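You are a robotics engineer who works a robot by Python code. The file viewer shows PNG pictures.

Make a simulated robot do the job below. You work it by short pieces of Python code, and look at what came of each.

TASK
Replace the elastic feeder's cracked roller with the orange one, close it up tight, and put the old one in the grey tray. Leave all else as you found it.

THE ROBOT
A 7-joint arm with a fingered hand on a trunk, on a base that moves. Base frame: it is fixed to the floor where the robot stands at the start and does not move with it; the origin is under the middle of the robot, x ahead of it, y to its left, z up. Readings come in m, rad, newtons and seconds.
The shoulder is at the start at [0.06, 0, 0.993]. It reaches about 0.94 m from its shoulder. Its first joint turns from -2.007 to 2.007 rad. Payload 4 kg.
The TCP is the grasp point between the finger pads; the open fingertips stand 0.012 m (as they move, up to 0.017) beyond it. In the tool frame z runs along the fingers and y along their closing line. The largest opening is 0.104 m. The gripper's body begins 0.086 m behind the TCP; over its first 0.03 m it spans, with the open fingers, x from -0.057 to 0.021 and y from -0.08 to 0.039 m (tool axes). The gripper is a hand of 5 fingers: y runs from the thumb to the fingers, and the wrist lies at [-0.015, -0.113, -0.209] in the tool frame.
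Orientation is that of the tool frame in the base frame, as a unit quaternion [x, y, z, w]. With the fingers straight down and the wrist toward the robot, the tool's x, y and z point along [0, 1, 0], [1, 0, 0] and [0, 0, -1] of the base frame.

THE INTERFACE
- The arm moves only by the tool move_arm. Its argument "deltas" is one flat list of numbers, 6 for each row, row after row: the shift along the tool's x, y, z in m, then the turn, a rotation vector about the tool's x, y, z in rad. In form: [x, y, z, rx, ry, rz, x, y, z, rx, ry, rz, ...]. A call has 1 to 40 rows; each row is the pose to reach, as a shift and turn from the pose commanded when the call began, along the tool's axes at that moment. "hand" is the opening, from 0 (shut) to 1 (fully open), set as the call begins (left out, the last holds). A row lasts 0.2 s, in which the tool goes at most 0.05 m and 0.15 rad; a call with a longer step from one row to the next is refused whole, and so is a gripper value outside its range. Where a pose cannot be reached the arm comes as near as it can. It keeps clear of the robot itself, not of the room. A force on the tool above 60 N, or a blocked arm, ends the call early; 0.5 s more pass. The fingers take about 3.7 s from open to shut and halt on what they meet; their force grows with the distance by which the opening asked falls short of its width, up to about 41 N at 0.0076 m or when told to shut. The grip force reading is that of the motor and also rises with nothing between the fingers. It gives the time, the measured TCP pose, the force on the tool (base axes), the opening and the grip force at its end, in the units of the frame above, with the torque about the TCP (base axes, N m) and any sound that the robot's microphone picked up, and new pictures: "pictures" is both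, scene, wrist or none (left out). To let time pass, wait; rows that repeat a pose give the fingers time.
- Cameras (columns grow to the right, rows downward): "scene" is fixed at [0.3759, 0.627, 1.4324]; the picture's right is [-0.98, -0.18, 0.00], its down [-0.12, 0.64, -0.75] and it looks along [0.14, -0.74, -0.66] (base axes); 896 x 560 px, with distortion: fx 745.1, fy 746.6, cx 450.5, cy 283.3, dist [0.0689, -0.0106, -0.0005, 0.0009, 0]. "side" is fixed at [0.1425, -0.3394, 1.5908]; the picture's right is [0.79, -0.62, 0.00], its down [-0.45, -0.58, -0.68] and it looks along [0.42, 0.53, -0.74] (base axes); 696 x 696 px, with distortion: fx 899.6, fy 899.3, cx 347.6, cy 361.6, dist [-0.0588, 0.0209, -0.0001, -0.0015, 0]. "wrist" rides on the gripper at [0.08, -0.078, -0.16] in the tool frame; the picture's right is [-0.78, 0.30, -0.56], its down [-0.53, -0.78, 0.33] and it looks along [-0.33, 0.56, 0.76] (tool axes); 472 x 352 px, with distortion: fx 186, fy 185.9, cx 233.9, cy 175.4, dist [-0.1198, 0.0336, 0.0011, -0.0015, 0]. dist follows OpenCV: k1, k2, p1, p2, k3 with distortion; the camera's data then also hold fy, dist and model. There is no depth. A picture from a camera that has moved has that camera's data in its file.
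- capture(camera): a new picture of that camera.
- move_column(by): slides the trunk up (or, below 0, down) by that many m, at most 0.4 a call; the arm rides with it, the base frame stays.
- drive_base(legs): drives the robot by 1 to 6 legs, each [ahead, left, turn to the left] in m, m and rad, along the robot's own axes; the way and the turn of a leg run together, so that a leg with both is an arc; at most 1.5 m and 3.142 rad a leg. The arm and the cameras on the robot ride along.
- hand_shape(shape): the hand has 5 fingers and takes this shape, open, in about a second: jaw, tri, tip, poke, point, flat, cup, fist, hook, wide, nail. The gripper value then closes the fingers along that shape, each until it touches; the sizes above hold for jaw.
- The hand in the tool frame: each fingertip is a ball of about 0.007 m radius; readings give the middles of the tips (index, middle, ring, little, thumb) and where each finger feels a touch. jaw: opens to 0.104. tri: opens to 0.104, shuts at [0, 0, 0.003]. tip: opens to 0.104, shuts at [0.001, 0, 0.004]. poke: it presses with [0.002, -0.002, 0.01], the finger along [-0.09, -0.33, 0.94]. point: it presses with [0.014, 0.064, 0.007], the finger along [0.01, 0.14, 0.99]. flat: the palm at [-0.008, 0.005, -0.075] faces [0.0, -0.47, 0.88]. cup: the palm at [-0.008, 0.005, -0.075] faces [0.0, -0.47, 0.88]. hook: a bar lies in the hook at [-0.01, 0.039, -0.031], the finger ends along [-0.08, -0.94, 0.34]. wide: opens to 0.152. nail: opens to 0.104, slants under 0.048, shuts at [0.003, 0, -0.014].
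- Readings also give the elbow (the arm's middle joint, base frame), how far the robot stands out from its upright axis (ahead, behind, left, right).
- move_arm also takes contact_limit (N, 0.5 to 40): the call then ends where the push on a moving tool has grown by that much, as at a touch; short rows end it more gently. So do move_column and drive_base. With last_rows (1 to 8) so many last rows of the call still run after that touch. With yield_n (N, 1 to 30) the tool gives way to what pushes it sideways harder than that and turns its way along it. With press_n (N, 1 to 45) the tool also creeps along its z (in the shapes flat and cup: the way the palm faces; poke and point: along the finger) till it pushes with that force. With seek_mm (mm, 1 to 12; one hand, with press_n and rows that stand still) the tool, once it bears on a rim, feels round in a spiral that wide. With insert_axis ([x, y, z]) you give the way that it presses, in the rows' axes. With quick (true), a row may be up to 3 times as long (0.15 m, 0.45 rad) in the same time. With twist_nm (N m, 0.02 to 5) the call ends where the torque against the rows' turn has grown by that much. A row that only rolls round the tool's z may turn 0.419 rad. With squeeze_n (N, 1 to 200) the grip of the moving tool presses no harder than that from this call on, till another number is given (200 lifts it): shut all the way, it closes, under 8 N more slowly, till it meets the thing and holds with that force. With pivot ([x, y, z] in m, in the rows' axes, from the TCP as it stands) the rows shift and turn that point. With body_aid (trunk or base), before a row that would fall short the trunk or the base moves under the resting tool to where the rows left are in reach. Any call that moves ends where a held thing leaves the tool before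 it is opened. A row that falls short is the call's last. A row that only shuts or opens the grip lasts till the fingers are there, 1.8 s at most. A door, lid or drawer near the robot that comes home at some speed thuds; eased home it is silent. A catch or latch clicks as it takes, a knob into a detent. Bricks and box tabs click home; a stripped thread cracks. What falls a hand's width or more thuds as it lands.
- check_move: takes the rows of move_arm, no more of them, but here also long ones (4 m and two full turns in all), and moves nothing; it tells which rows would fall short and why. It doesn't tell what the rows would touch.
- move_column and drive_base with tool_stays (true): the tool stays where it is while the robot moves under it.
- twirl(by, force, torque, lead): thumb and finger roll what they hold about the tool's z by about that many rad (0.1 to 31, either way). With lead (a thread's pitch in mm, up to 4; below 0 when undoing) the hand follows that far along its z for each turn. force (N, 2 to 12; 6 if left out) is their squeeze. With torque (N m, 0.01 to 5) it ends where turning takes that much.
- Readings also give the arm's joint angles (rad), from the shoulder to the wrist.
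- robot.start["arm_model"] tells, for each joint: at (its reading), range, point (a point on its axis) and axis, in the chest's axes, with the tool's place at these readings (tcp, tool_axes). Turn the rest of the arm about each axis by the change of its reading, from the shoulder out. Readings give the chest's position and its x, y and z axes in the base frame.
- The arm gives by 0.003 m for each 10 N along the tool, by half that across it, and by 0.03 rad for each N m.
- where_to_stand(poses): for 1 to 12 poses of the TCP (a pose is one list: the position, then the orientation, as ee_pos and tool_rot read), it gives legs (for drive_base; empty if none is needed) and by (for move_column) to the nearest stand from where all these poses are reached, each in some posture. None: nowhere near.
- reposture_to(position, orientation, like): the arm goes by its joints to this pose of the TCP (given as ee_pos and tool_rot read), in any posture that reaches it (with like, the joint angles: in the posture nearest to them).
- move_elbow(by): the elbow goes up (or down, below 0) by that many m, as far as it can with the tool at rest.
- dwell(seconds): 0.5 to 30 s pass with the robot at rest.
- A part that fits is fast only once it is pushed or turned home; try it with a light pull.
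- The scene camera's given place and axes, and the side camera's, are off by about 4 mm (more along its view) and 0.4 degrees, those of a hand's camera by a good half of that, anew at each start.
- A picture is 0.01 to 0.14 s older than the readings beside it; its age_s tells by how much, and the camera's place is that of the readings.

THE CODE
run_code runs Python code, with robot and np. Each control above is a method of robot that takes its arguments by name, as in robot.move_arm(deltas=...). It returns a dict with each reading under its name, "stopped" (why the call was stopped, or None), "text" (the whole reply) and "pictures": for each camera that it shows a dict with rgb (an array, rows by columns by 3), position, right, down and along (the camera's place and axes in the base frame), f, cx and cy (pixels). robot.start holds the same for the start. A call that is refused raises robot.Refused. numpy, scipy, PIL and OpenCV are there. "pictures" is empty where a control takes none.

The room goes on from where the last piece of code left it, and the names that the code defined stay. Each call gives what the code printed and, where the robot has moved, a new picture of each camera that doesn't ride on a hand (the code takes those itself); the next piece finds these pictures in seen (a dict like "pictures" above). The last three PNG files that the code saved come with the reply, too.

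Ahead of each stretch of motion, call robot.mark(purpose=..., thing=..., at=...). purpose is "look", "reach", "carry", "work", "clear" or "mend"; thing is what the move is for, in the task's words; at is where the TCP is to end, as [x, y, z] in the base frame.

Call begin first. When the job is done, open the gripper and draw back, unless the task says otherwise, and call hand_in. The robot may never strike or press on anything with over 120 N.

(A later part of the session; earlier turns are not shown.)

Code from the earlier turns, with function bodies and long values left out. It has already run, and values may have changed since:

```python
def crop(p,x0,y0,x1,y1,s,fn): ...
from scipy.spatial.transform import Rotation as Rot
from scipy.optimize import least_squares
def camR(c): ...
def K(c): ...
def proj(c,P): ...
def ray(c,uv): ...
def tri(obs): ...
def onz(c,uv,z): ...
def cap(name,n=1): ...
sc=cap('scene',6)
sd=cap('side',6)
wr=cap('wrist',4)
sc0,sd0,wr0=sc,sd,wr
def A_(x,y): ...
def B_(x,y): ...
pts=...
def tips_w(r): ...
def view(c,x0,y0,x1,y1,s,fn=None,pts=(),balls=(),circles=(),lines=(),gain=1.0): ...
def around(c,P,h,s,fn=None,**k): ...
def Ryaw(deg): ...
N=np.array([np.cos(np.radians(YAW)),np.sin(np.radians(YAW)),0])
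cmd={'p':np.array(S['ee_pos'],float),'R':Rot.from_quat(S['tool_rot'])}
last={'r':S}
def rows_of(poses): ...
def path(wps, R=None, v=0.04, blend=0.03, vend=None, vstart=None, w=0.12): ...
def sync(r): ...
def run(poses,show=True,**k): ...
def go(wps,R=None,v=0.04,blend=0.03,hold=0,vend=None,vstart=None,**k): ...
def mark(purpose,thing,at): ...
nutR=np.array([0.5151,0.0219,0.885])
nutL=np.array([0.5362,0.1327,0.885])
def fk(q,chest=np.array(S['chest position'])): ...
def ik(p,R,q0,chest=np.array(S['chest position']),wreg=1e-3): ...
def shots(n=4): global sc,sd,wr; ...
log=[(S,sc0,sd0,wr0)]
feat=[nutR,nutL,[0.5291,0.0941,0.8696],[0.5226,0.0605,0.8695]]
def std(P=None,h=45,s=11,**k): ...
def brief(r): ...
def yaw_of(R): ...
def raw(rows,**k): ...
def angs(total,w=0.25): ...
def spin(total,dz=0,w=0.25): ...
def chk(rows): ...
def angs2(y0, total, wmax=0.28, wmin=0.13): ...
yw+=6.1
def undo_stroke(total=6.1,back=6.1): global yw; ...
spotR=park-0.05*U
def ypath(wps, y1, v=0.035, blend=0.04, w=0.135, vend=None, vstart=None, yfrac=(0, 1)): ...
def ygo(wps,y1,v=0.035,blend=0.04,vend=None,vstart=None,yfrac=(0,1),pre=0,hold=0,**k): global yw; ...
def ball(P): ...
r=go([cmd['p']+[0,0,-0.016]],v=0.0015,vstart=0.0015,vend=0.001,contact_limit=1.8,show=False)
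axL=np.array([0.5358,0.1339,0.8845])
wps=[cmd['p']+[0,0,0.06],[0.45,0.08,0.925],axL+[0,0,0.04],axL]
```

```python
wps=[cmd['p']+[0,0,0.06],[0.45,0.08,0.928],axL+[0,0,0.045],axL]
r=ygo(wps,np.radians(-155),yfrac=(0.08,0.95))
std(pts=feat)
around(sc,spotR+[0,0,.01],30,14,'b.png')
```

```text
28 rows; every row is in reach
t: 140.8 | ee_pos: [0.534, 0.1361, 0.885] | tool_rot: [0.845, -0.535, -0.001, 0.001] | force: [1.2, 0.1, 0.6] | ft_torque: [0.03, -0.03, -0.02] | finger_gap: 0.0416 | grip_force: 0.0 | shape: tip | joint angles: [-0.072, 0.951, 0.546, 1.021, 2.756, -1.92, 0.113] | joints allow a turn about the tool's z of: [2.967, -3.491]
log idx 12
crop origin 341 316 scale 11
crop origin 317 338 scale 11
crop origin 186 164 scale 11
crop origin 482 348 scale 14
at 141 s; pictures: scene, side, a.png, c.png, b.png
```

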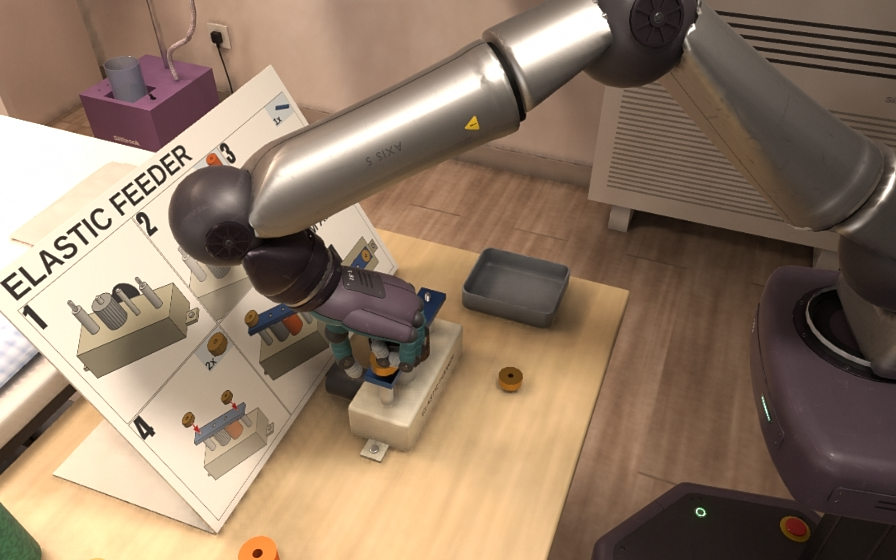

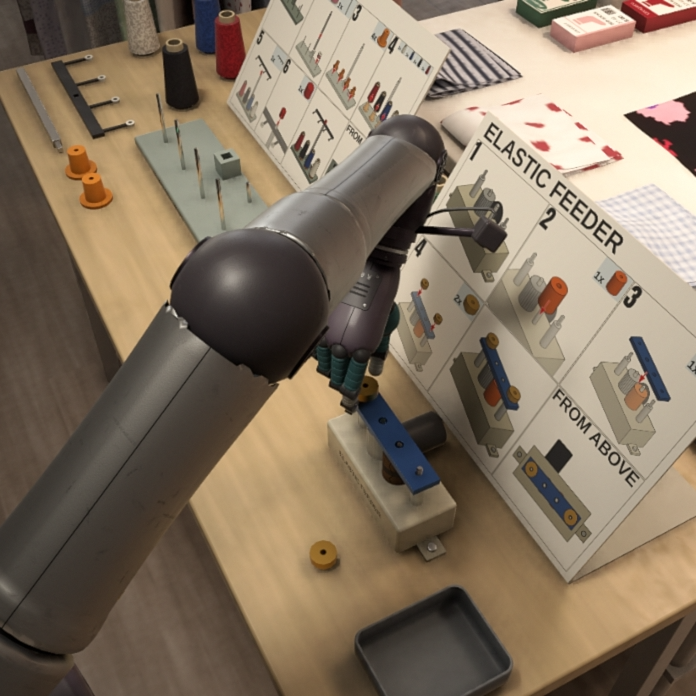

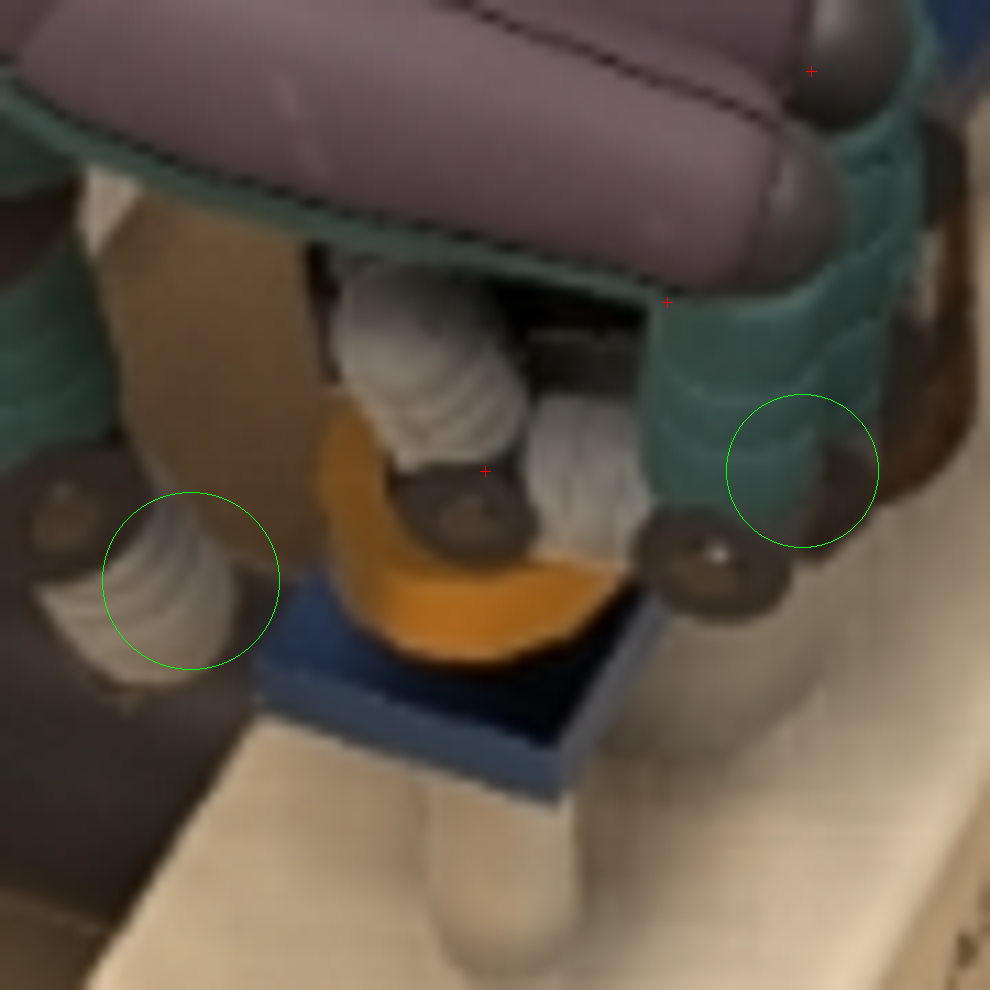

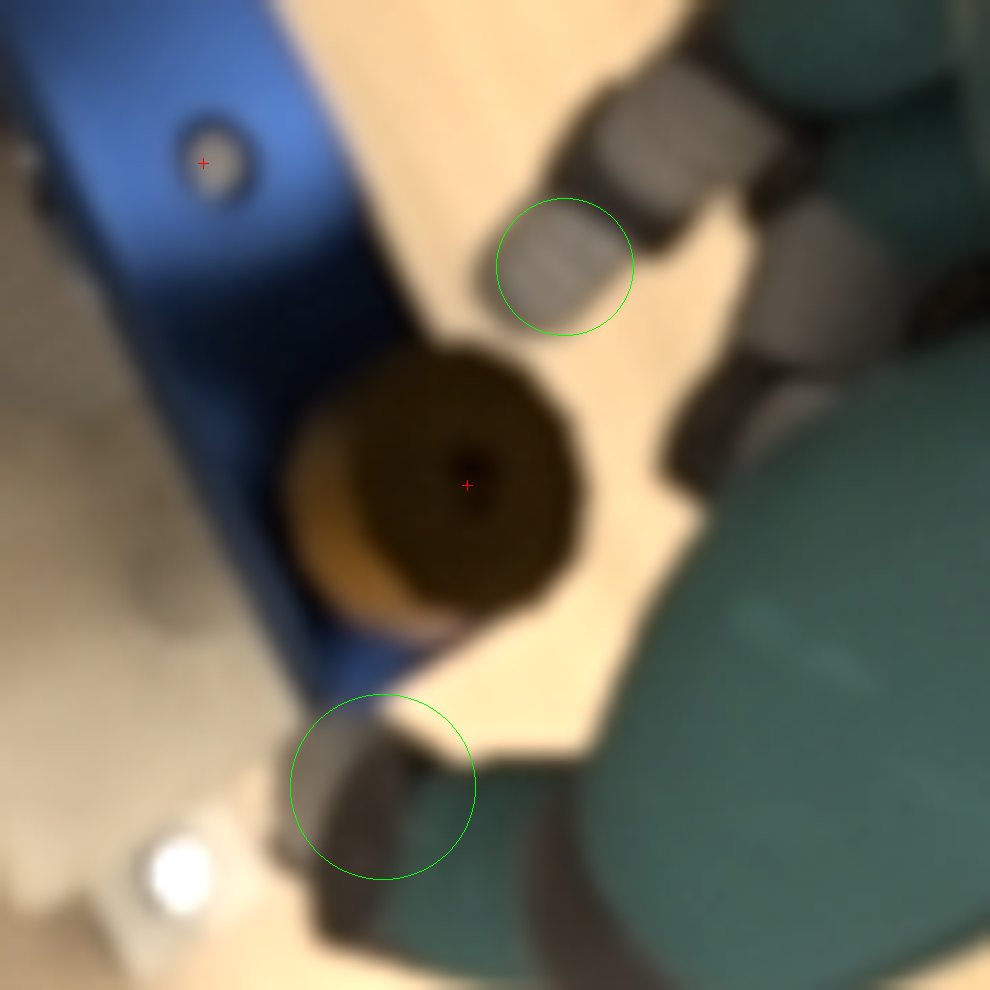

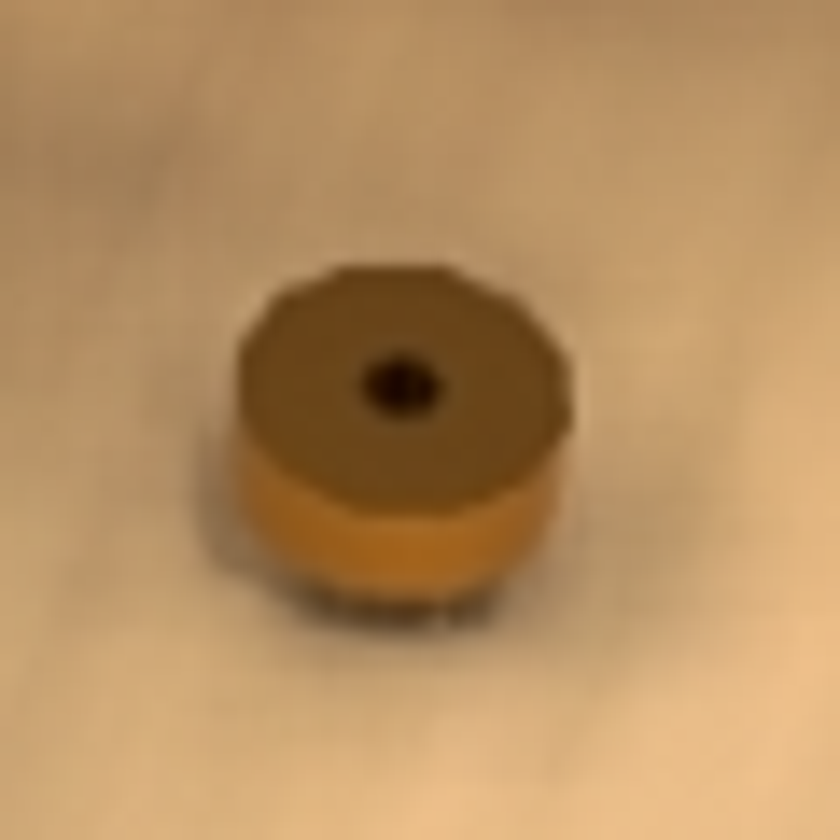

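```python
for tot in (-2.5,-3,-3.5,-4,-5,-5.76,2.8):
    A=angs2(yw,tot);print(tot,len(A),chk([[0.0018,0.0003,0,0,0,a] for a in A]))
for sg in (-1,1):
  q=np.array(last['r']['joint angles']);p=cmd['p']
  for a in np.arange(0,5.8 if sg<0 else 3.1,0.1):
    q,e=ik(p,cmd['R']*Rot.from_rotvec([0,0,sg*a]),q)
    if round(a*10)%3==0: print(round(sg*a,1),round(np.degrees(yw-sg*a)),q.round(2),round(e,4),fk(q)[2][3].round(2))
```

```text
-2.5 12 every row is in reach
-3 16 every row is in reach
-3.5 19 every row is in reach
-4 22 would fall short: row 20, 21, 22 (row 20: joint 7 at its end (1 is at the shoulder); short by 0.0 m and 0.105 rad; another posture of the arm reaches the last pose; with body_aid the robot looks for a place from which the rows are in reach)
-5 25 would fall short: row 20, 21, 22, 23, 24, 25 (row 20: joint 7 at its end (1 is at the shoulder); short by 0.001 m and 0.279 rad; another posture of the arm reaches the last pose; with body_aid the robot looks for a place from which the rows are in reach)
-5.76 28 would fall short: row 20, 21, 22, 23, 24, 25, 26, 27, 28 (row 20: joint 7 at its end (1 is at the shoulder); short by 0.0 m and 0.227 rad; another posture of the arm reaches the last pose; with body_aid the robot looks for a place from which the rows are in reach)
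2.8 12 every row is in reach
-0.0 -155 [-0.07  0.96  0.54  1.01  2.76 -1.92  0.11] 0.0 [0.35 0.02 1.19]
-0.3 -138 [-0.1   0.93  0.57  1.08  2.6  -1.9  -0.12] 0.0 [0.34 0.03 1.2 ]
-0.6 -121 [-0.11  0.88  0.59  1.18  2.45 -1.83 -0.33] 0.0 [0.33 0.03 1.22]
-0.9 -103 [-0.1   0.82  0.63  1.31  2.32 -1.72 -0.53] 0.0 [0.32 0.02 1.23]
-1.2 -86 [-0.07  0.75  0.67  1.44  2.2  -1.59 -0.71] 0.0 [0.3  0.02 1.25]
-1.5 -69 [-0.01  0.68  0.72  1.58  2.08 -1.43 -0.89] 0.0 [0.28 0.   1.26]
-1.8 -52 [ 0.07  0.62  0.76  1.71  1.98 -1.25 -1.07] 0.0 [ 0.26 -0.01  1.28]
-2.1 -35 [ 0.17  0.56  0.82  1.82  1.89 -1.04 -1.26] 0.0 [ 0.24 -0.03  1.29]
-2.4 -17 [ 0.3   0.51  0.87  1.9   1.83 -0.82 -1.49] 0.0 [ 0.22 -0.05  1.3 ]
-2.7 0 [ 0.45  0.51  0.95  1.95  1.82 -0.6  -1.78] 0.0 [ 0.21 -0.07  1.3 ]
-3.0 17 [ 0.63  0.59  1.09  1.95  1.9  -0.48 -2.2 ] 0.0 [ 0.22 -0.11  1.28]
-3.3 34 [ 0.79  0.79  1.29  1.9   2.01 -0.53 -2.7 ] 0.0 [ 0.24 -0.18  1.24]
-3.6 51 [ 0.82  1.5   1.82  1.82  1.62 -1.15 -3.  ] 0.0002 [ 0.3  -0.26  1.02]
-3.9 68 [ 0.78  1.52  1.84  1.9   1.57 -1.18 -3.  ] 0.0721 [ 0.31 -0.24  1.01]
-4.2 86 [ 0.76  1.4   1.74  2.    1.57 -1.04 -3.  ] 0.143 [ 0.31 -0.24  1.05]
-4.5 103 [ 0.31  0.72  0.55  1.44  0.32  1.14 -1.81] 0.0 [ 0.28 -0.07  1.26]
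-4.8 120 [ 0.26  0.81  0.58  1.31  0.21  1.34 -1.96] 0.0 [ 0.3  -0.07  1.23]
-5.1 137 [ 0.2   0.88  0.6   1.18  0.1   1.53 -2.13] 0.0 [ 0.32 -0.06  1.22]
-5.4 154 [ 0.14  0.94  0.61  1.08 -0.03  1.7  -2.32] 0.0 [ 0.34 -0.04  1.2 ]
-5.7 172 [ 0.07  0.98  0.63  1.01 -0.16  1.83 -2.53] 0.0 [ 0.35 -0.02  1.19]
0.0 -155 [-0.07  0.96  0.54  1.01  2.76 -1.92  0.11] 0.0 [0.35 0.02 1.19]
0.3 -172 [ 0.    0.98  0.61  0.99  2.86 -1.91  0.39] 0.0 [ 0.35 -0.    1.19]
0.6 -189 [ 0.15  1.03  0.81  1.01  2.86 -1.84  0.71] 0.0 [ 0.36 -0.04  1.17]
0.9 -207 [ 0.28  1.06  0.97  1.08  2.86 -1.72  1.01] 0.0 [ 0.35 -0.09  1.16]
1.2 -224 [ 0.41  1.06  1.08  1.19  2.86 -1.55  1.27] 0.0 [ 0.34 -0.12  1.16]
1.5 -241 [ 0.53  1.05  1.15  1.31  2.86 -1.34  1.52] 0.0 [ 0.32 -0.15  1.17]
1.8 -258 [ 0.63  1.    1.19  1.45  2.86 -1.12  1.76] 0.0 [ 0.3  -0.17  1.18]
2.1 -275 [ 0.7   0.93  1.18  1.59  2.86 -0.88  2.  ] 0.0 [ 0.27 -0.18  1.2 ]
2.4 -293 [ 0.73  0.81  1.14  1.72  2.86 -0.65  2.27] 0.0 [ 0.25 -0.17  1.23]
2.7 -310 [ 0.69  0.66  1.04  1.83  2.86 -0.45  2.58] 0.0 [ 0.23 -0.14  1.27]
3.0 -327 [ 0.49  0.48  0.8   1.91  2.86 -0.29  2.95] 0.0 [ 0.2  -0.08  1.3 ]
at 141 s; pictures: scene, side
```

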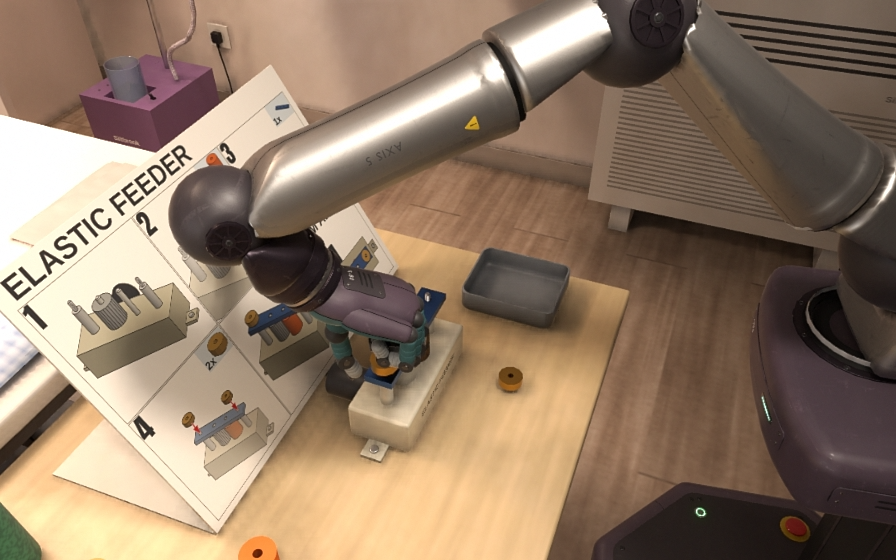

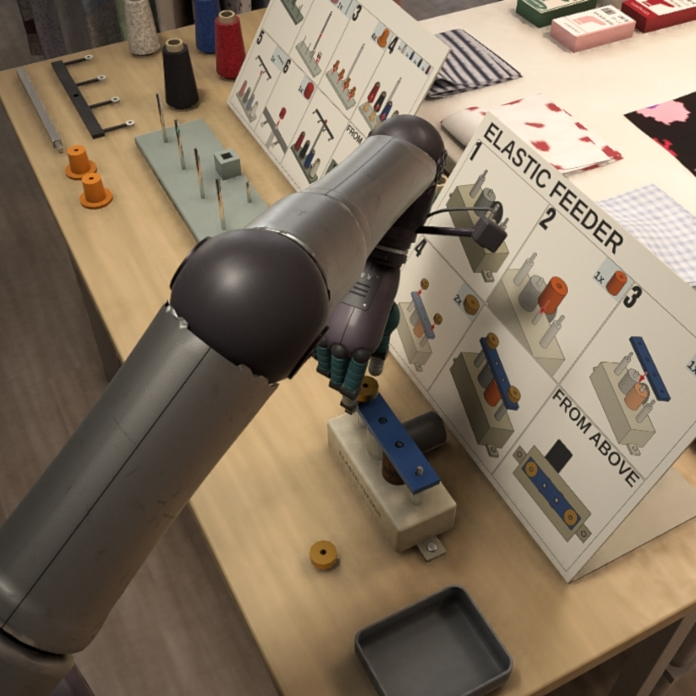

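```python
mark('work','left thumb nut of the feeder',axL+[0,0,.006])
r=raw([[0.0018,0.0003,0,0,0,0]],hand=0.33)
r=raw([[0]*6],hand=0.0,squeeze_n=18)
A=angs2(yw,-3.0,0.24,0.13)
r=raw([[0,0,0.001*a/6.28,0,0,a] for a in A],twist_nm=0.7)
a=np.radians(yaw_of(cmd['R']));yw=a+2*np.pi*np.round((yw+1.5-a)/2/np.pi);print(np.degrees(yw))
std(pts=feat)
```

```text
t: 141.5 | ee_pos: [0.5352, 0.1348, 0.8846] | tool_rot: [0.845, -0.535, -0.002, 0.0] | force: [0.7, 0.3, 0.1] | ft_torque: [0.02, 0.01, 0.02] | finger_gap: 0.0321 | grip_force: 0.2 | shape: tip | joint angles: [-0.068, 0.951, 0.546, 1.023, 2.754, -1.92, 0.112] | joints allow a turn about the tool's z of: [2.967, -3.491]
t: 143.0 | ee_pos: [0.5277, 0.1423, 0.884] | tool_rot: [0.843, -0.537, -0.009, 0.003] | force: [-17.2, 13.3, -0.1] | mean force: [-3.25, 3.21, 0.28] | ft_torque: [0.0, 0.31, -0.43] | finger_gap: 0.0217 | grip_force: 18.2 | shape: tip | touch: [[0.013, 0.0166, 0.0103], -, -, -, [-0.0006, -0.0073, 0.0001]] | joint angles: [-0.072, 0.955, 0.552, 1.025, 2.772, -1.925, 0.12] | joints allow a turn about the tool's z of: [2.967, -3.491]
t: 145.6 | ee_pos: [0.5444, 0.1224, 0.8847] | tool_rot: [0.964, 0.266, 0.002, 0.006] | force: [8.1, -8.5, -2.1] | ft_torque: [-0.05, -0.02, 0.0] | finger_gap: 0.0041 | grip_force: 17.9 | shape: tip | joint angles: [0.059, 0.644, 0.754, 1.663, 2.0, -1.325, -0.998] | joints allow a turn about the tool's z of: [4.712, -1.745] | stopped in row 9: the held thing left the tool; the commanded pose is now the measured one
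-59.1482995289485
log idx 13
crop origin 334 305 scale 11
crop origin 333 341 scale 11
crop origin 186 164 scale 11
at 146 s; pictures: scene, side, a.png, b.png, c.png
```

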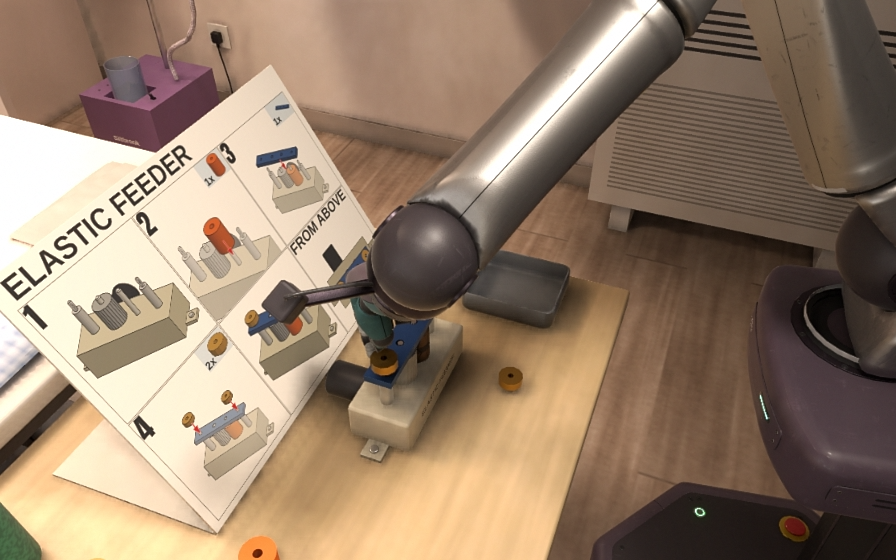

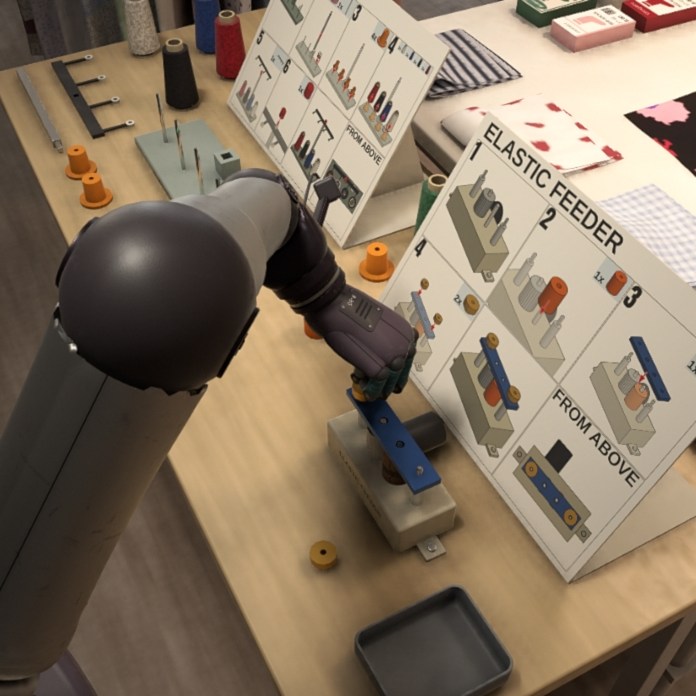

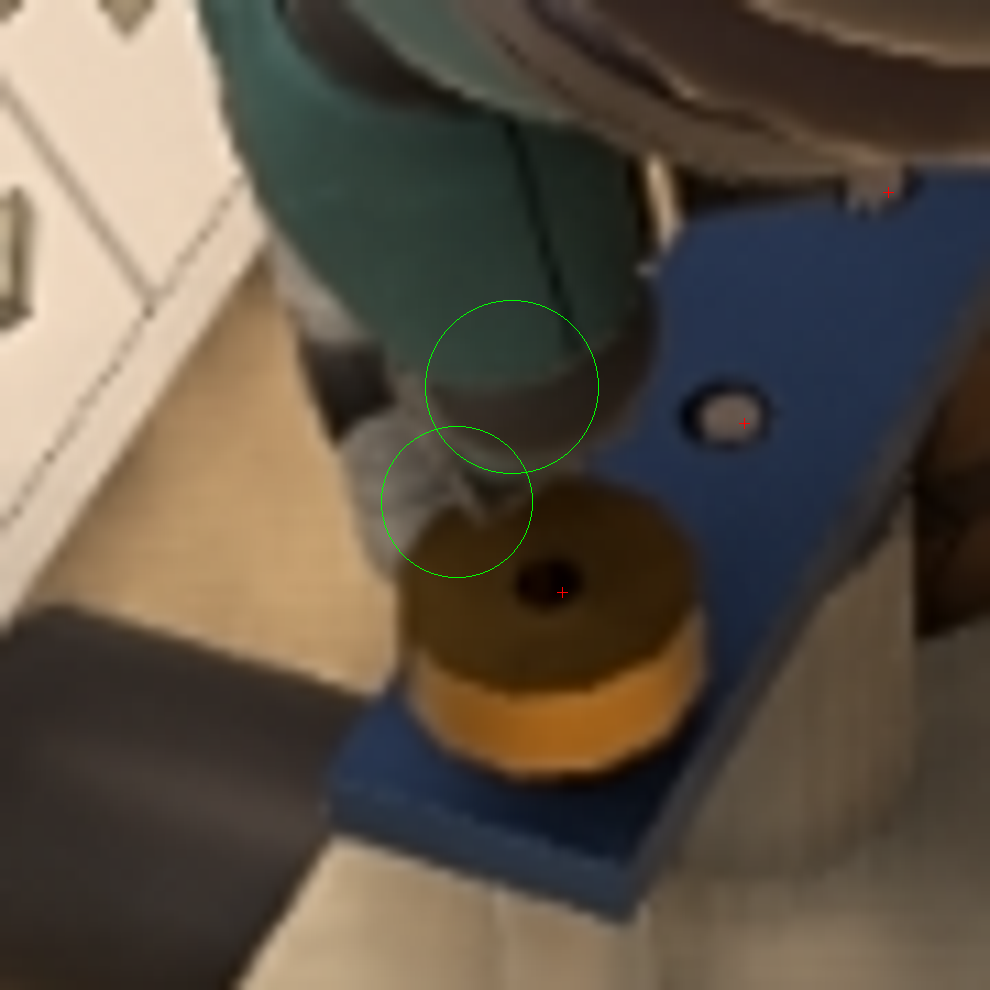

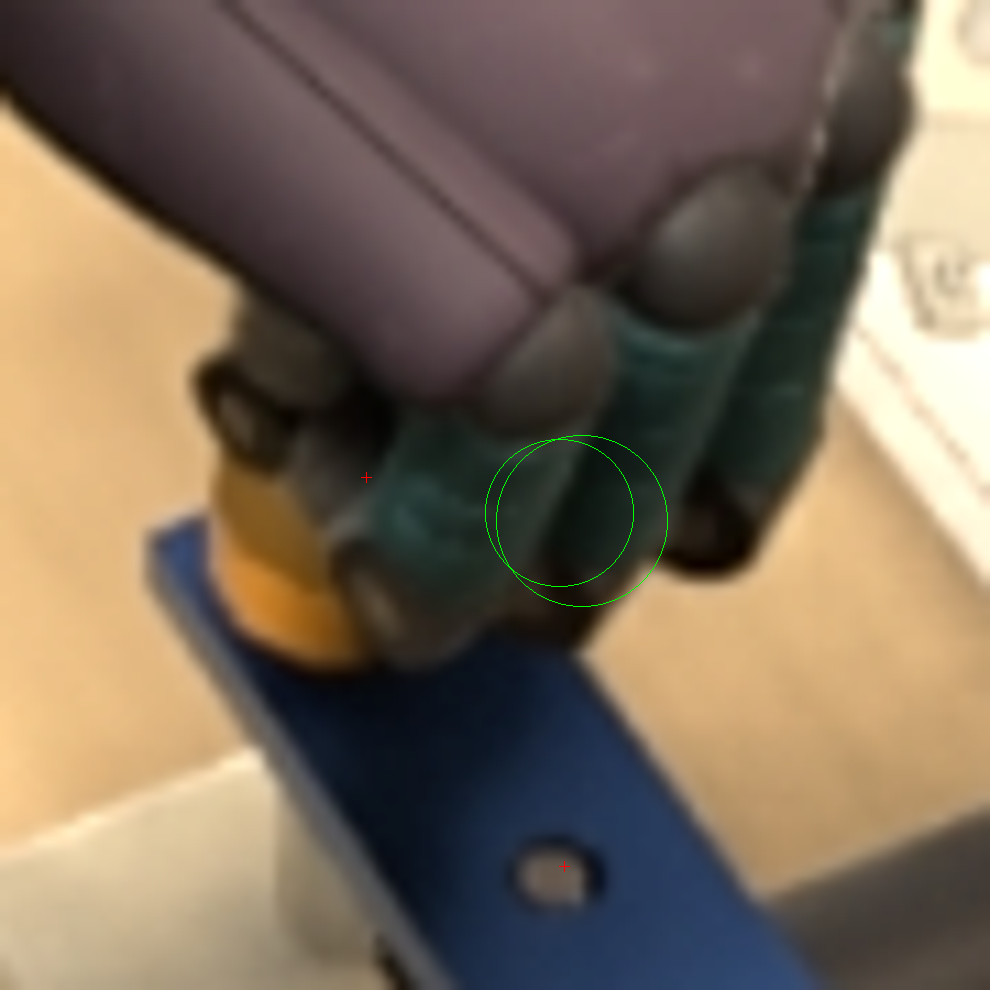

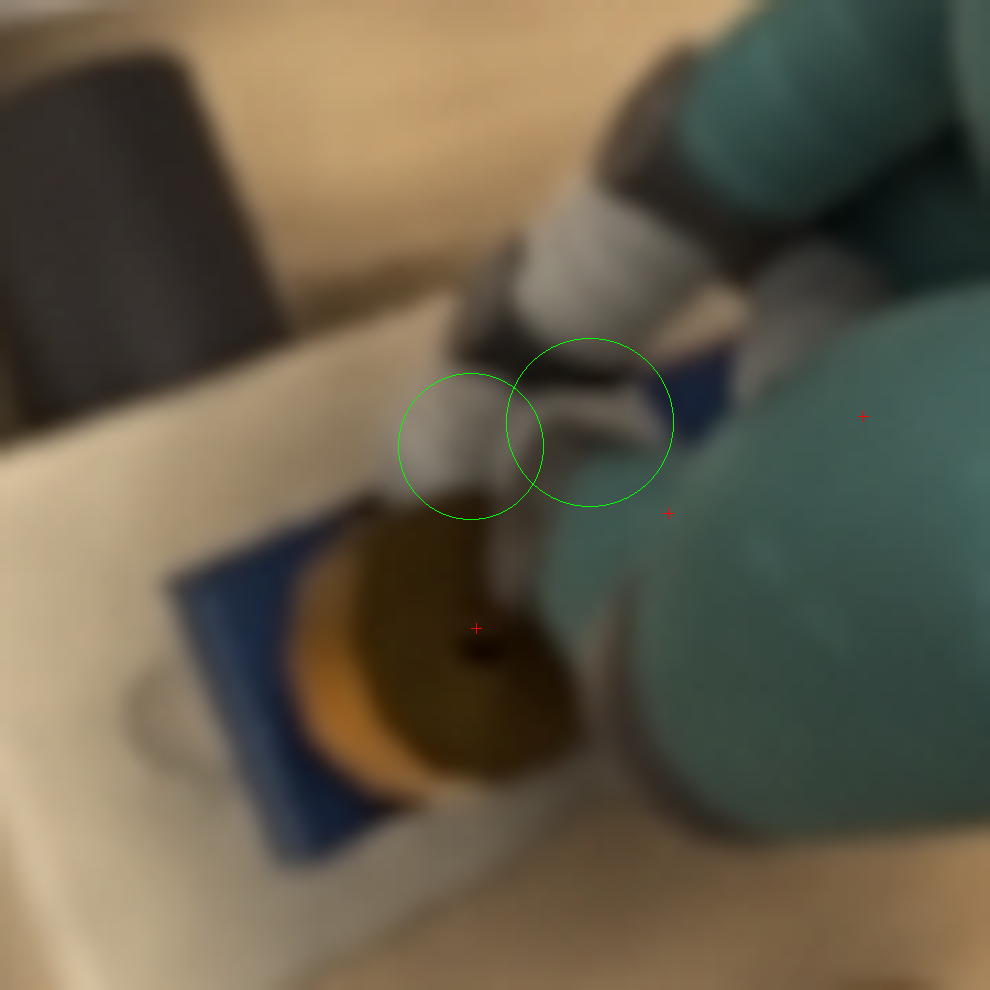

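```python
mark('mend','left thumb nut of the feeder',axL+[0,0,.025])
r=go([cmd['p']+[0.002,-0.002,0.004],cmd['p']+[0.002,-0.002,0.024]],v=0.006,vstart=0.003,blend=0.004,squeeze_n=4,show=False);brief(r)
r=go([axL+[0,0,.025]],R=Ryaw(np.degrees(yw)),v=0.003,hand=0.40,hold=3,show=False);brief(r);print(r['fingertips'])
std(pts=feat)
```

```text
t: 146.9 | ee_pos: [0.5446, 0.1243, 0.9077] | tool_rot: [0.964, 0.267, 0.001, 0.003] | force: [0.6, 0.3, 0.5] | ft_torque: [-0.02, 0.02, 0.01] | finger_gap: 0.0001 | grip_force: 4.1 | shape: tip | joint angles: [0.075, 0.609, 0.773, 1.641, 2.032, -1.351, -1.051] | joints allow a turn about the tool's z of: [4.712, -1.745] | stopped in row 5: the held thing left the tool; the commanded pose is now the measured one
t: 148.7 | ee_pos: [0.5361, 0.1339, 0.9107] | tool_rot: [0.963, 0.268, 0.0, 0.0] | force: [0.1, 0.6, -0.7] | mean force: [0.0, -0.01, -0.23] | ft_torque: [0.01, 0.01, 0.02] | finger_gap: 0.0432 | grip_force: 0.1 | shape: tip | joint angles: [0.061, 0.6, 0.785, 1.646, 2.049, -1.363, -1.038] | joints allow a turn about the tool's z of: [4.712, -1.745]
[[0.0008, 0.0284, 0.0036], [-0.0086, -0.0035, -0.0471], [-0.0254, -0.0073, -0.0554], [-0.036, -0.0079, -0.0616], [-0.0013, -0.0289, 0.0027]]
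log idx 14
crop origin 338 296 scale 11
crop origin 320 322 scale 11
crop origin 185 163 scale 11
at 149 s; pictures: scene, side, a.png, b.png, c.png
```

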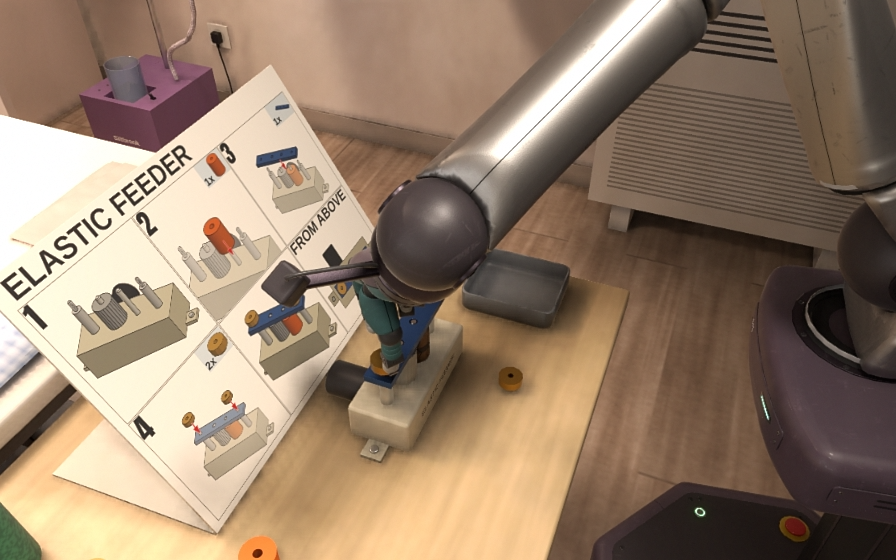

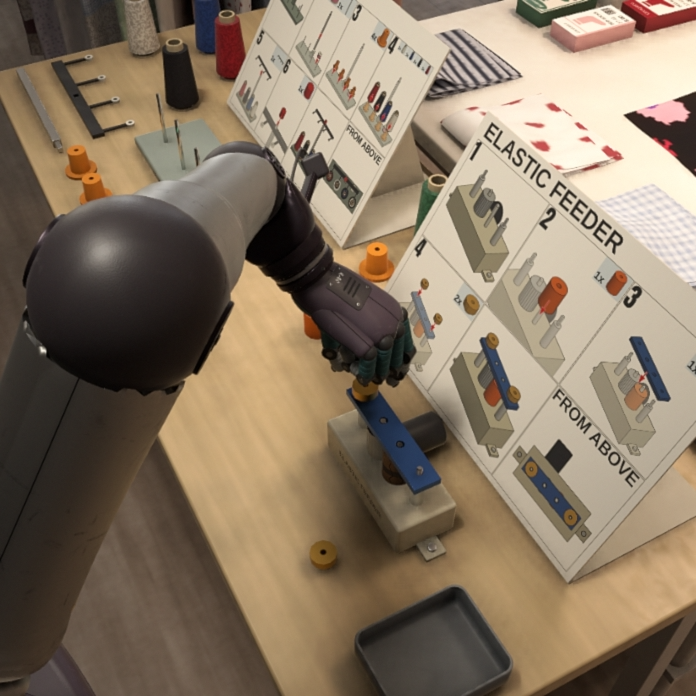

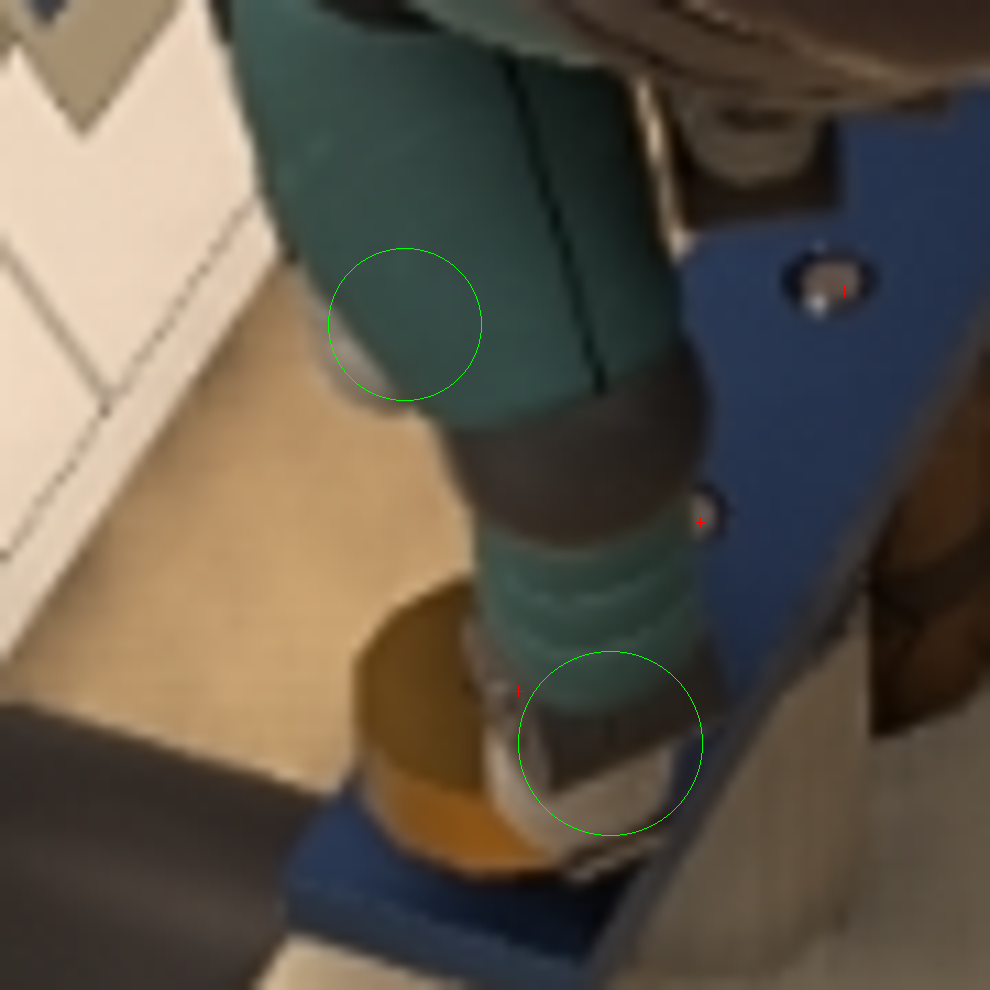

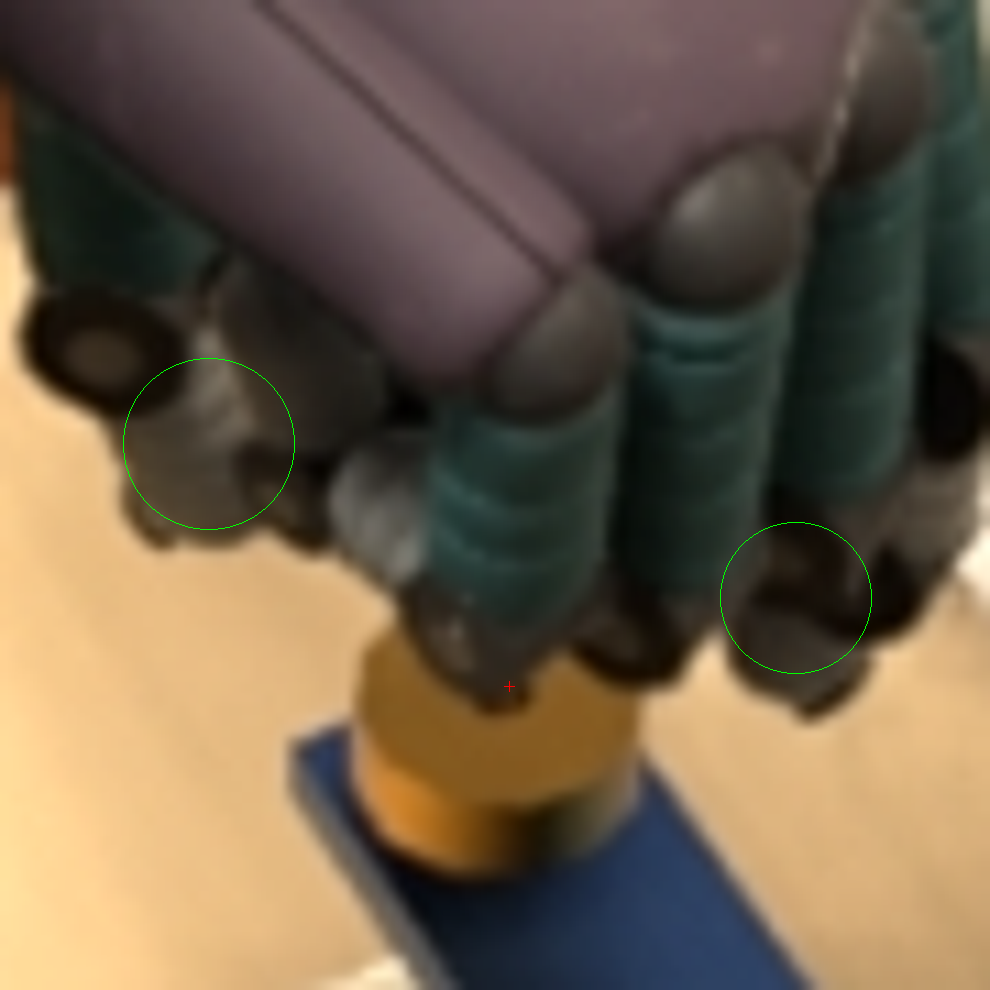

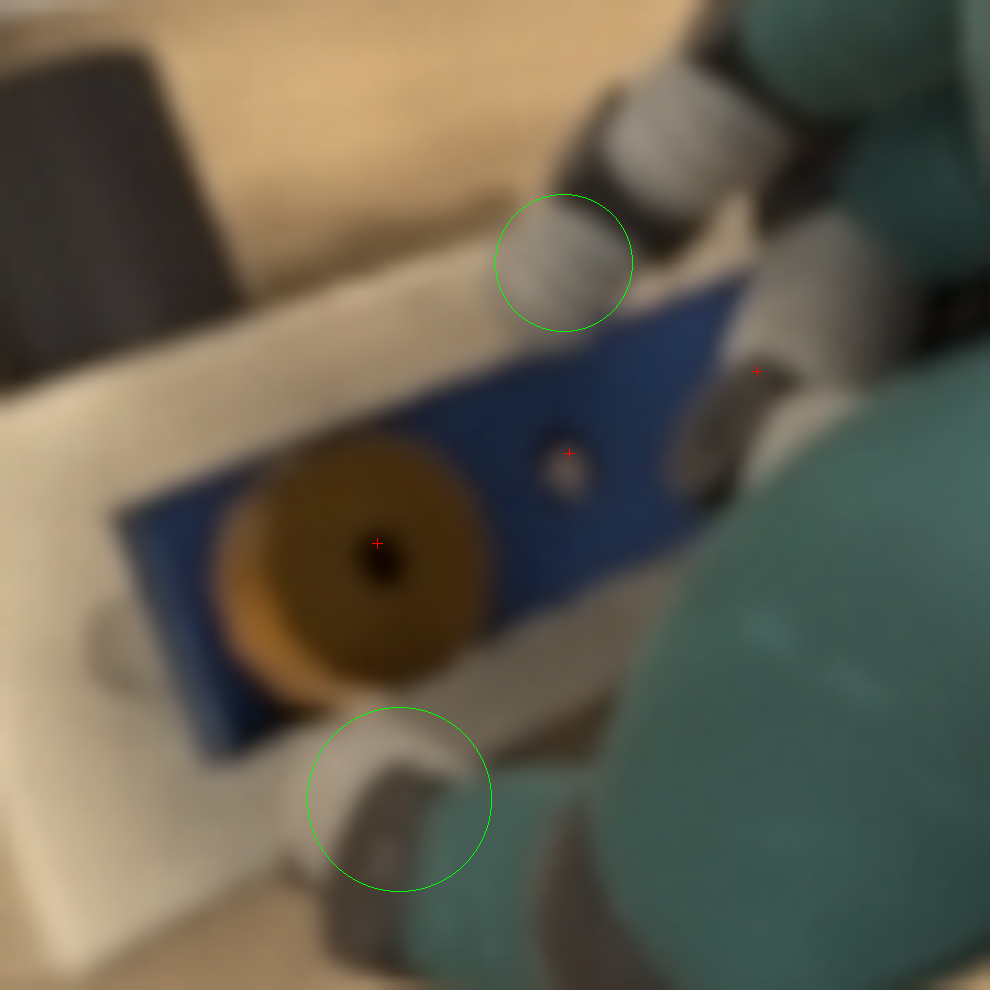

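```python
def px(x,y,x0,y0,s): return (x0+(x+.5)/s-.5,y0+(y+.5)/s-.5)
Ts=[];Rs=[]
for rr,a,b,w in log:
    R=Rot.from_quat(rr['tool_rot']);Ts.append(R.inv().apply(w['position']-np.array(rr['ee_pos'])));Rs.append(R.inv()*Rot.from_matrix(camR(w).T))
Ts=np.array(Ts);wT0=Ts.mean(0);wR0=Rot.concatenate(Rs).mean();print(wT0,Ts.std(0))
names=['nR','nL','pR','pL'];P0=np.array([nutR,nutL,[0.5226,0.0605,0.8695],[0.5291,0.0941,0.8696]])
WO=[(0,'nR',px(668,287,0,0,6),0),(0,'pL',px(434,115,0,0,6),0),(0,'pR',px(551,223,0,0,6),0),
(1,'nR',px(578,717,60,40,4),0),(1,'nL',px(246,526,60,40,4),0),(1,'pL',px(360,611,60,40,4),0),(1,'pR',px(457,666,60,40,4),0),
(3,'nR',px(510,497,186,165,11),0),(3,'pR',px(95,325,186,165,11),0),(4,'nR',px(490,483,186,164,11),.001),(5,'nR',px(482,495,185,164,11),.0024),
(6,'nR',px(495,488,185,164,11),.0024),(7,'nR',px(474,470,187,166,11),.0034),(12,'nL',px(472,478,186,164,11),0),(12,'pL',px(213,162,186,164,11),0),
(13,'nL',px(482,646,186,164,11),0),(14,'nL',px(380,562,185,163,11),0),(14,'pL',px(566,467,185,163,11),0)]
FO=[('sc','nL',pts['nutL'][0]),('sd','nL',pts['nutL'][1]),('sc','nR',pts['nutR'][0]),('sd','nR',pts['nutR'][1]),('sc','pL',pts['pinL'][0]),('sd','pL',pts['pinL'][1]),('sc','pR',pts['pinR'][0]),('sd','pR',pts['pinR'][1])]
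# held nut hole seen by scene and wrist
HO=[(10,px(498,506,466,323,11),px(472,480,187,165,11)),(11,px(490,513,466,329,11),px(476,492,187,165,11))]
# fingertips: (log, cam, finger, px)
TO=[(0,'sc',0,px(207,672,530,40,8)),(0,'sc',4,px(975,712,530,40,8)),(0,'wr',0,px(418,250,180,130,7)),(0,'wr',1,px(490,302,180,130,7)),(0,'wr',2,px(570,341,180,130,7)),(0,'wr',4,px(198,963,180,130,7)),
(3,'sc',0,px(213,462,383,247,11)),(3,'sc',4,px(764,590,383,247,11)),(3,'wr',0,px(548,248,186,165,11)),(3,'sd',4,px(228,690,373,417,11)),
(6,'sc',4,px(187,535,383,243,11)),(6,'sd',4,px(690,348,374,414,11)),(6,'wr',0,px(558,270,185,164,11)),(12,'wr',0,px(545,272,186,164,11)),(12,'sc',4,px(155,600,341,316,11)),(1,'sc',0,px(242,452,327,146,5)),(1,'sc',4,px(760,588,327,146,5)),(14,'sd',0,px(797,630,320,322,11))]
L=sorted(set([o[0] for o in WO+HO+TO]))
def mkcam(c,pos,R): 
    M=R.as_matrix();d=dict(c);d.update(position=np.array(pos),right=M[:,0],down=M[:,1],along=M[:,2]);return d
def fixcam(c,x): return mkcam(c,c['position']+x[:3],Rot.from_rotvec(x[3:6])*Rot.from_matrix(camR(c).T))
def unpack(x):
    cs={'sc':fixcam(sc0,x[0:6]),'sd':fixcam(sd0,x[6:12]),'wr':mkcam(wr0,wT0+x[12:15],Rot.from_rotvec(x[15:18])*wR0)}
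    P=dict(zip(names,P0+x[18:30].reshape(4,3)));H=x[30:36].reshape(2,3);D=x[36:].reshape(-1,6)
    T={l:(np.array(log[l][0]['ee_pos'])+D[i,:3],Rot.from_rotvec(D[i,3:])*Rot.from_quat(log[l][0]['tool_rot'])) for i,l in enumerate(L)}
    return cs,P,H,T,D
def res(x):
    cs,P,H,T,D=unpack(x);o=[]
    for l,n,uv,dz in WO: o+=list((proj(cs['wr'],T[l][1].inv().apply(P[n]+[0,0,dz]-T[l][0]))[0]-uv)/0.35)
    for c,n,uv in FO: o+=list((proj(cs[c],P[n])[0]-uv)/0.25)
    for (l,a,b),h in zip(HO,H): o+=list((proj(cs['sc'],T[l][0]+T[l][1].apply(h))[0]-a)/.3)+list((proj(cs['wr'],h)[0]-b)/.4)
    for l,c,f,uv in TO:
        t=np.array(log[l][0]['fingertips'][f]);o+=list((proj(cs[c],t if c=='wr' else T[l][0]+T[l][1].apply(t))[0]-uv)/1.1)
    for l in L:
        w=log[l][3];o+=list((T[l][0]+T[l][1].apply(wT0)-w['position'])/0.0008)
    o+=list(x[0:3]/.004)+list(x[3:6]/.005)+list(x[6:9]/.004)+list(x[9:12]/.005)+list(x[12:15]/.002)+list(x[15:18]/.003)
    o+=list((D[:,:3]/.0007).ravel())+list((D[:,3:]/.003).ravel())
    return np.array(o)
s=least_squares(res,np.zeros(36+6*len(L)),x_scale=1e-3);X=s.x
cs,PP,H,T,D=unpack(X);print('cost',2*s.cost,len(s.fun));print((X[:18]*1e3).round(1).reshape(3,6));print({k:v.round(4) for k,v in PP.items()});print(H.round(4));print((D*1e3).round(1))
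WT=cs['wr']
for l,n,uv,dz in WO:
    if n[0]=='n' and l>1: print(l,(T[l][1].inv().apply(PP[n]+[0,0,dz]-T[l][0])*1e3).round(1))
print(proj(WT,[0,0,0]))
```

```text
[ 0.08045972 -0.07810331 -0.15909395] [0.00090115 0.00070772 0.00092573]
cost 50.57249137907765 222
[[-0.8 -4.9 -2.6  0.2  2.7  2.5]
 [-0.3 -0.5  1.3  1.8 -1.3  0.2]
 [-0.9  0.  -2.1  0.7 -1.5 -1. ]]
{'nR': array([0.5143, 0.0227, 0.8872]), 'nL': array([0.5348, 0.133 , 0.8877]), 'pR': array([0.5215, 0.0612, 0.8723]), 'pL': array([0.5279, 0.0949, 0.8725])}
[[ 0.0015  0.     -0.0028]
 [-0.     -0.0001 -0.0014]]
[[ 0.1 -0.4 -0.3  1.   1.   1.5]
 [ 0.1  0.5  0.2 -1.1  0.8 -0.7]
 [ 0.8 -0.7 -0.3 -1.1  0.3 -0.4]
 [-0.3  0.2 -0.2  0.7  1.   0.3]
 [ 0.3  0.5  0.6 -1.  -0.4  0.4]
 [-0.1 -0.4  0.1 -1.6 -0.3  0.7]
 [ 0.1 -0.   0.9  1.7 -0.6 -1.2]
 [-0.5  0.4  0.1 -0.6 -0.5 -0.3]
 [ 0.1  0.4 -0.6 -1.2 -0.4 -0.7]
 [-0.1 -0.1 -0.4 -0.7  1.1  0.5]
 [ 0.3  0.9  0.4  0.3 -1.1  0.5]
 [-0.6 -0.2 -0.1 -0.8 -1.6  0.9]]
3 [-1.5 -0.5 -4.2]
4 [ 0.1  2.1 -1.2]
5 [0.7 0.6 0.5]
6 [ 0.9  1.  -1.5]
7 [ 0.3  0.7 -1.6]
12 [ 3.   0.5 -3.1]
13 [ -3.5 -13.4  -2.8]
14 [-1.   0.2 22.9]
[[229.03649319 209.39373979]]
at 149 s; pictures: none, as the robot has not moved
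```

```python
CS={'scene':cs['sc'],'side':cs['sd']}
def calib(p,name,r):
    if name!='wrist': d=dict(CS[name]);d['rgb']=p['rgb'];return d
    R=Rot.from_quat(r['tool_rot']);R2=Rot.from_matrix(camR(p).T)*wR0.inv()
    Rm=Rot.concatenate([R,R2]).mean()
    t=0.55*np.array(r['ee_pos'])+0.45*(p['position']-Rm.apply(wT0))
    d=mkcam(p,t+Rm.apply(WT['position']),Rm*Rot.from_matrix(camR(WT).T));d['tcp']=t;d['R']=Rm;return d
def shots(n=4):
    global sc,sd,wr
    a,b,c=cap('scene',n),cap('side',n),cap('wrist',n);r=last['r']
    log.append((r,a,b,c));sc,sd,wr=calib(a,'scene',r),calib(b,'side',r),calib(c,'wrist',r)
    print('log idx',len(log)-1,'tcp est',wr['tcp'].round(4),'cmd',cmd['p'].round(4),'yaw',round(np.degrees(yw),1))
feat=list(PP.values())
axL=np.array([0.535,0.1333,0.8858]);axR=np.array([0.5143,0.0227,0.8855])
mark('mend','left thumb nut of the feeder',axL)
tot=yw-np.radians(-305);A=list(angs(tot-0.6,0.3)[:-1]);A+=list(np.linspace(A[-1],tot,7)[1:]);A=np.array(A)
d=cmd['R'].inv().apply(axL-[0,0,0.0008]-cmd['p']);n=len(A)
rows=[list(d*np.clip((i-(n-7))/6,0,1))+[0,0,a] for i,a in enumerate(A)]
print(chk(rows));r=raw(rows);yw-=tot
std(pts=feat)
```

```text
every row is in reach
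t: 153.7 | ee_pos: [0.5332, 0.1326, 0.8855] | tool_rot: [0.3, 0.954, -0.002, 0.001] | force: [-0.4, -0.3, 0.4] | ft_torque: [0.03, 0.01, -0.05] | finger_gap: 0.0432 | grip_force: 0.1 | shape: tip | joint angles: [0.817, 0.86, 1.292, 1.81, 2.463, -0.581, 2.794] | joints allow a turn about the tool's z of: [0.349, -6.109]
log idx 15 tcp est [0.5336 0.1325 0.8851] cmd [0.535  0.1333 0.885 ] yaw -305.0
crop origin 340 314 scale 11
crop origin 319 342 scale 11
crop origin 184 164 scale 11
at 154 s; pictures: scene, side, a.png, b.png, c.png
```

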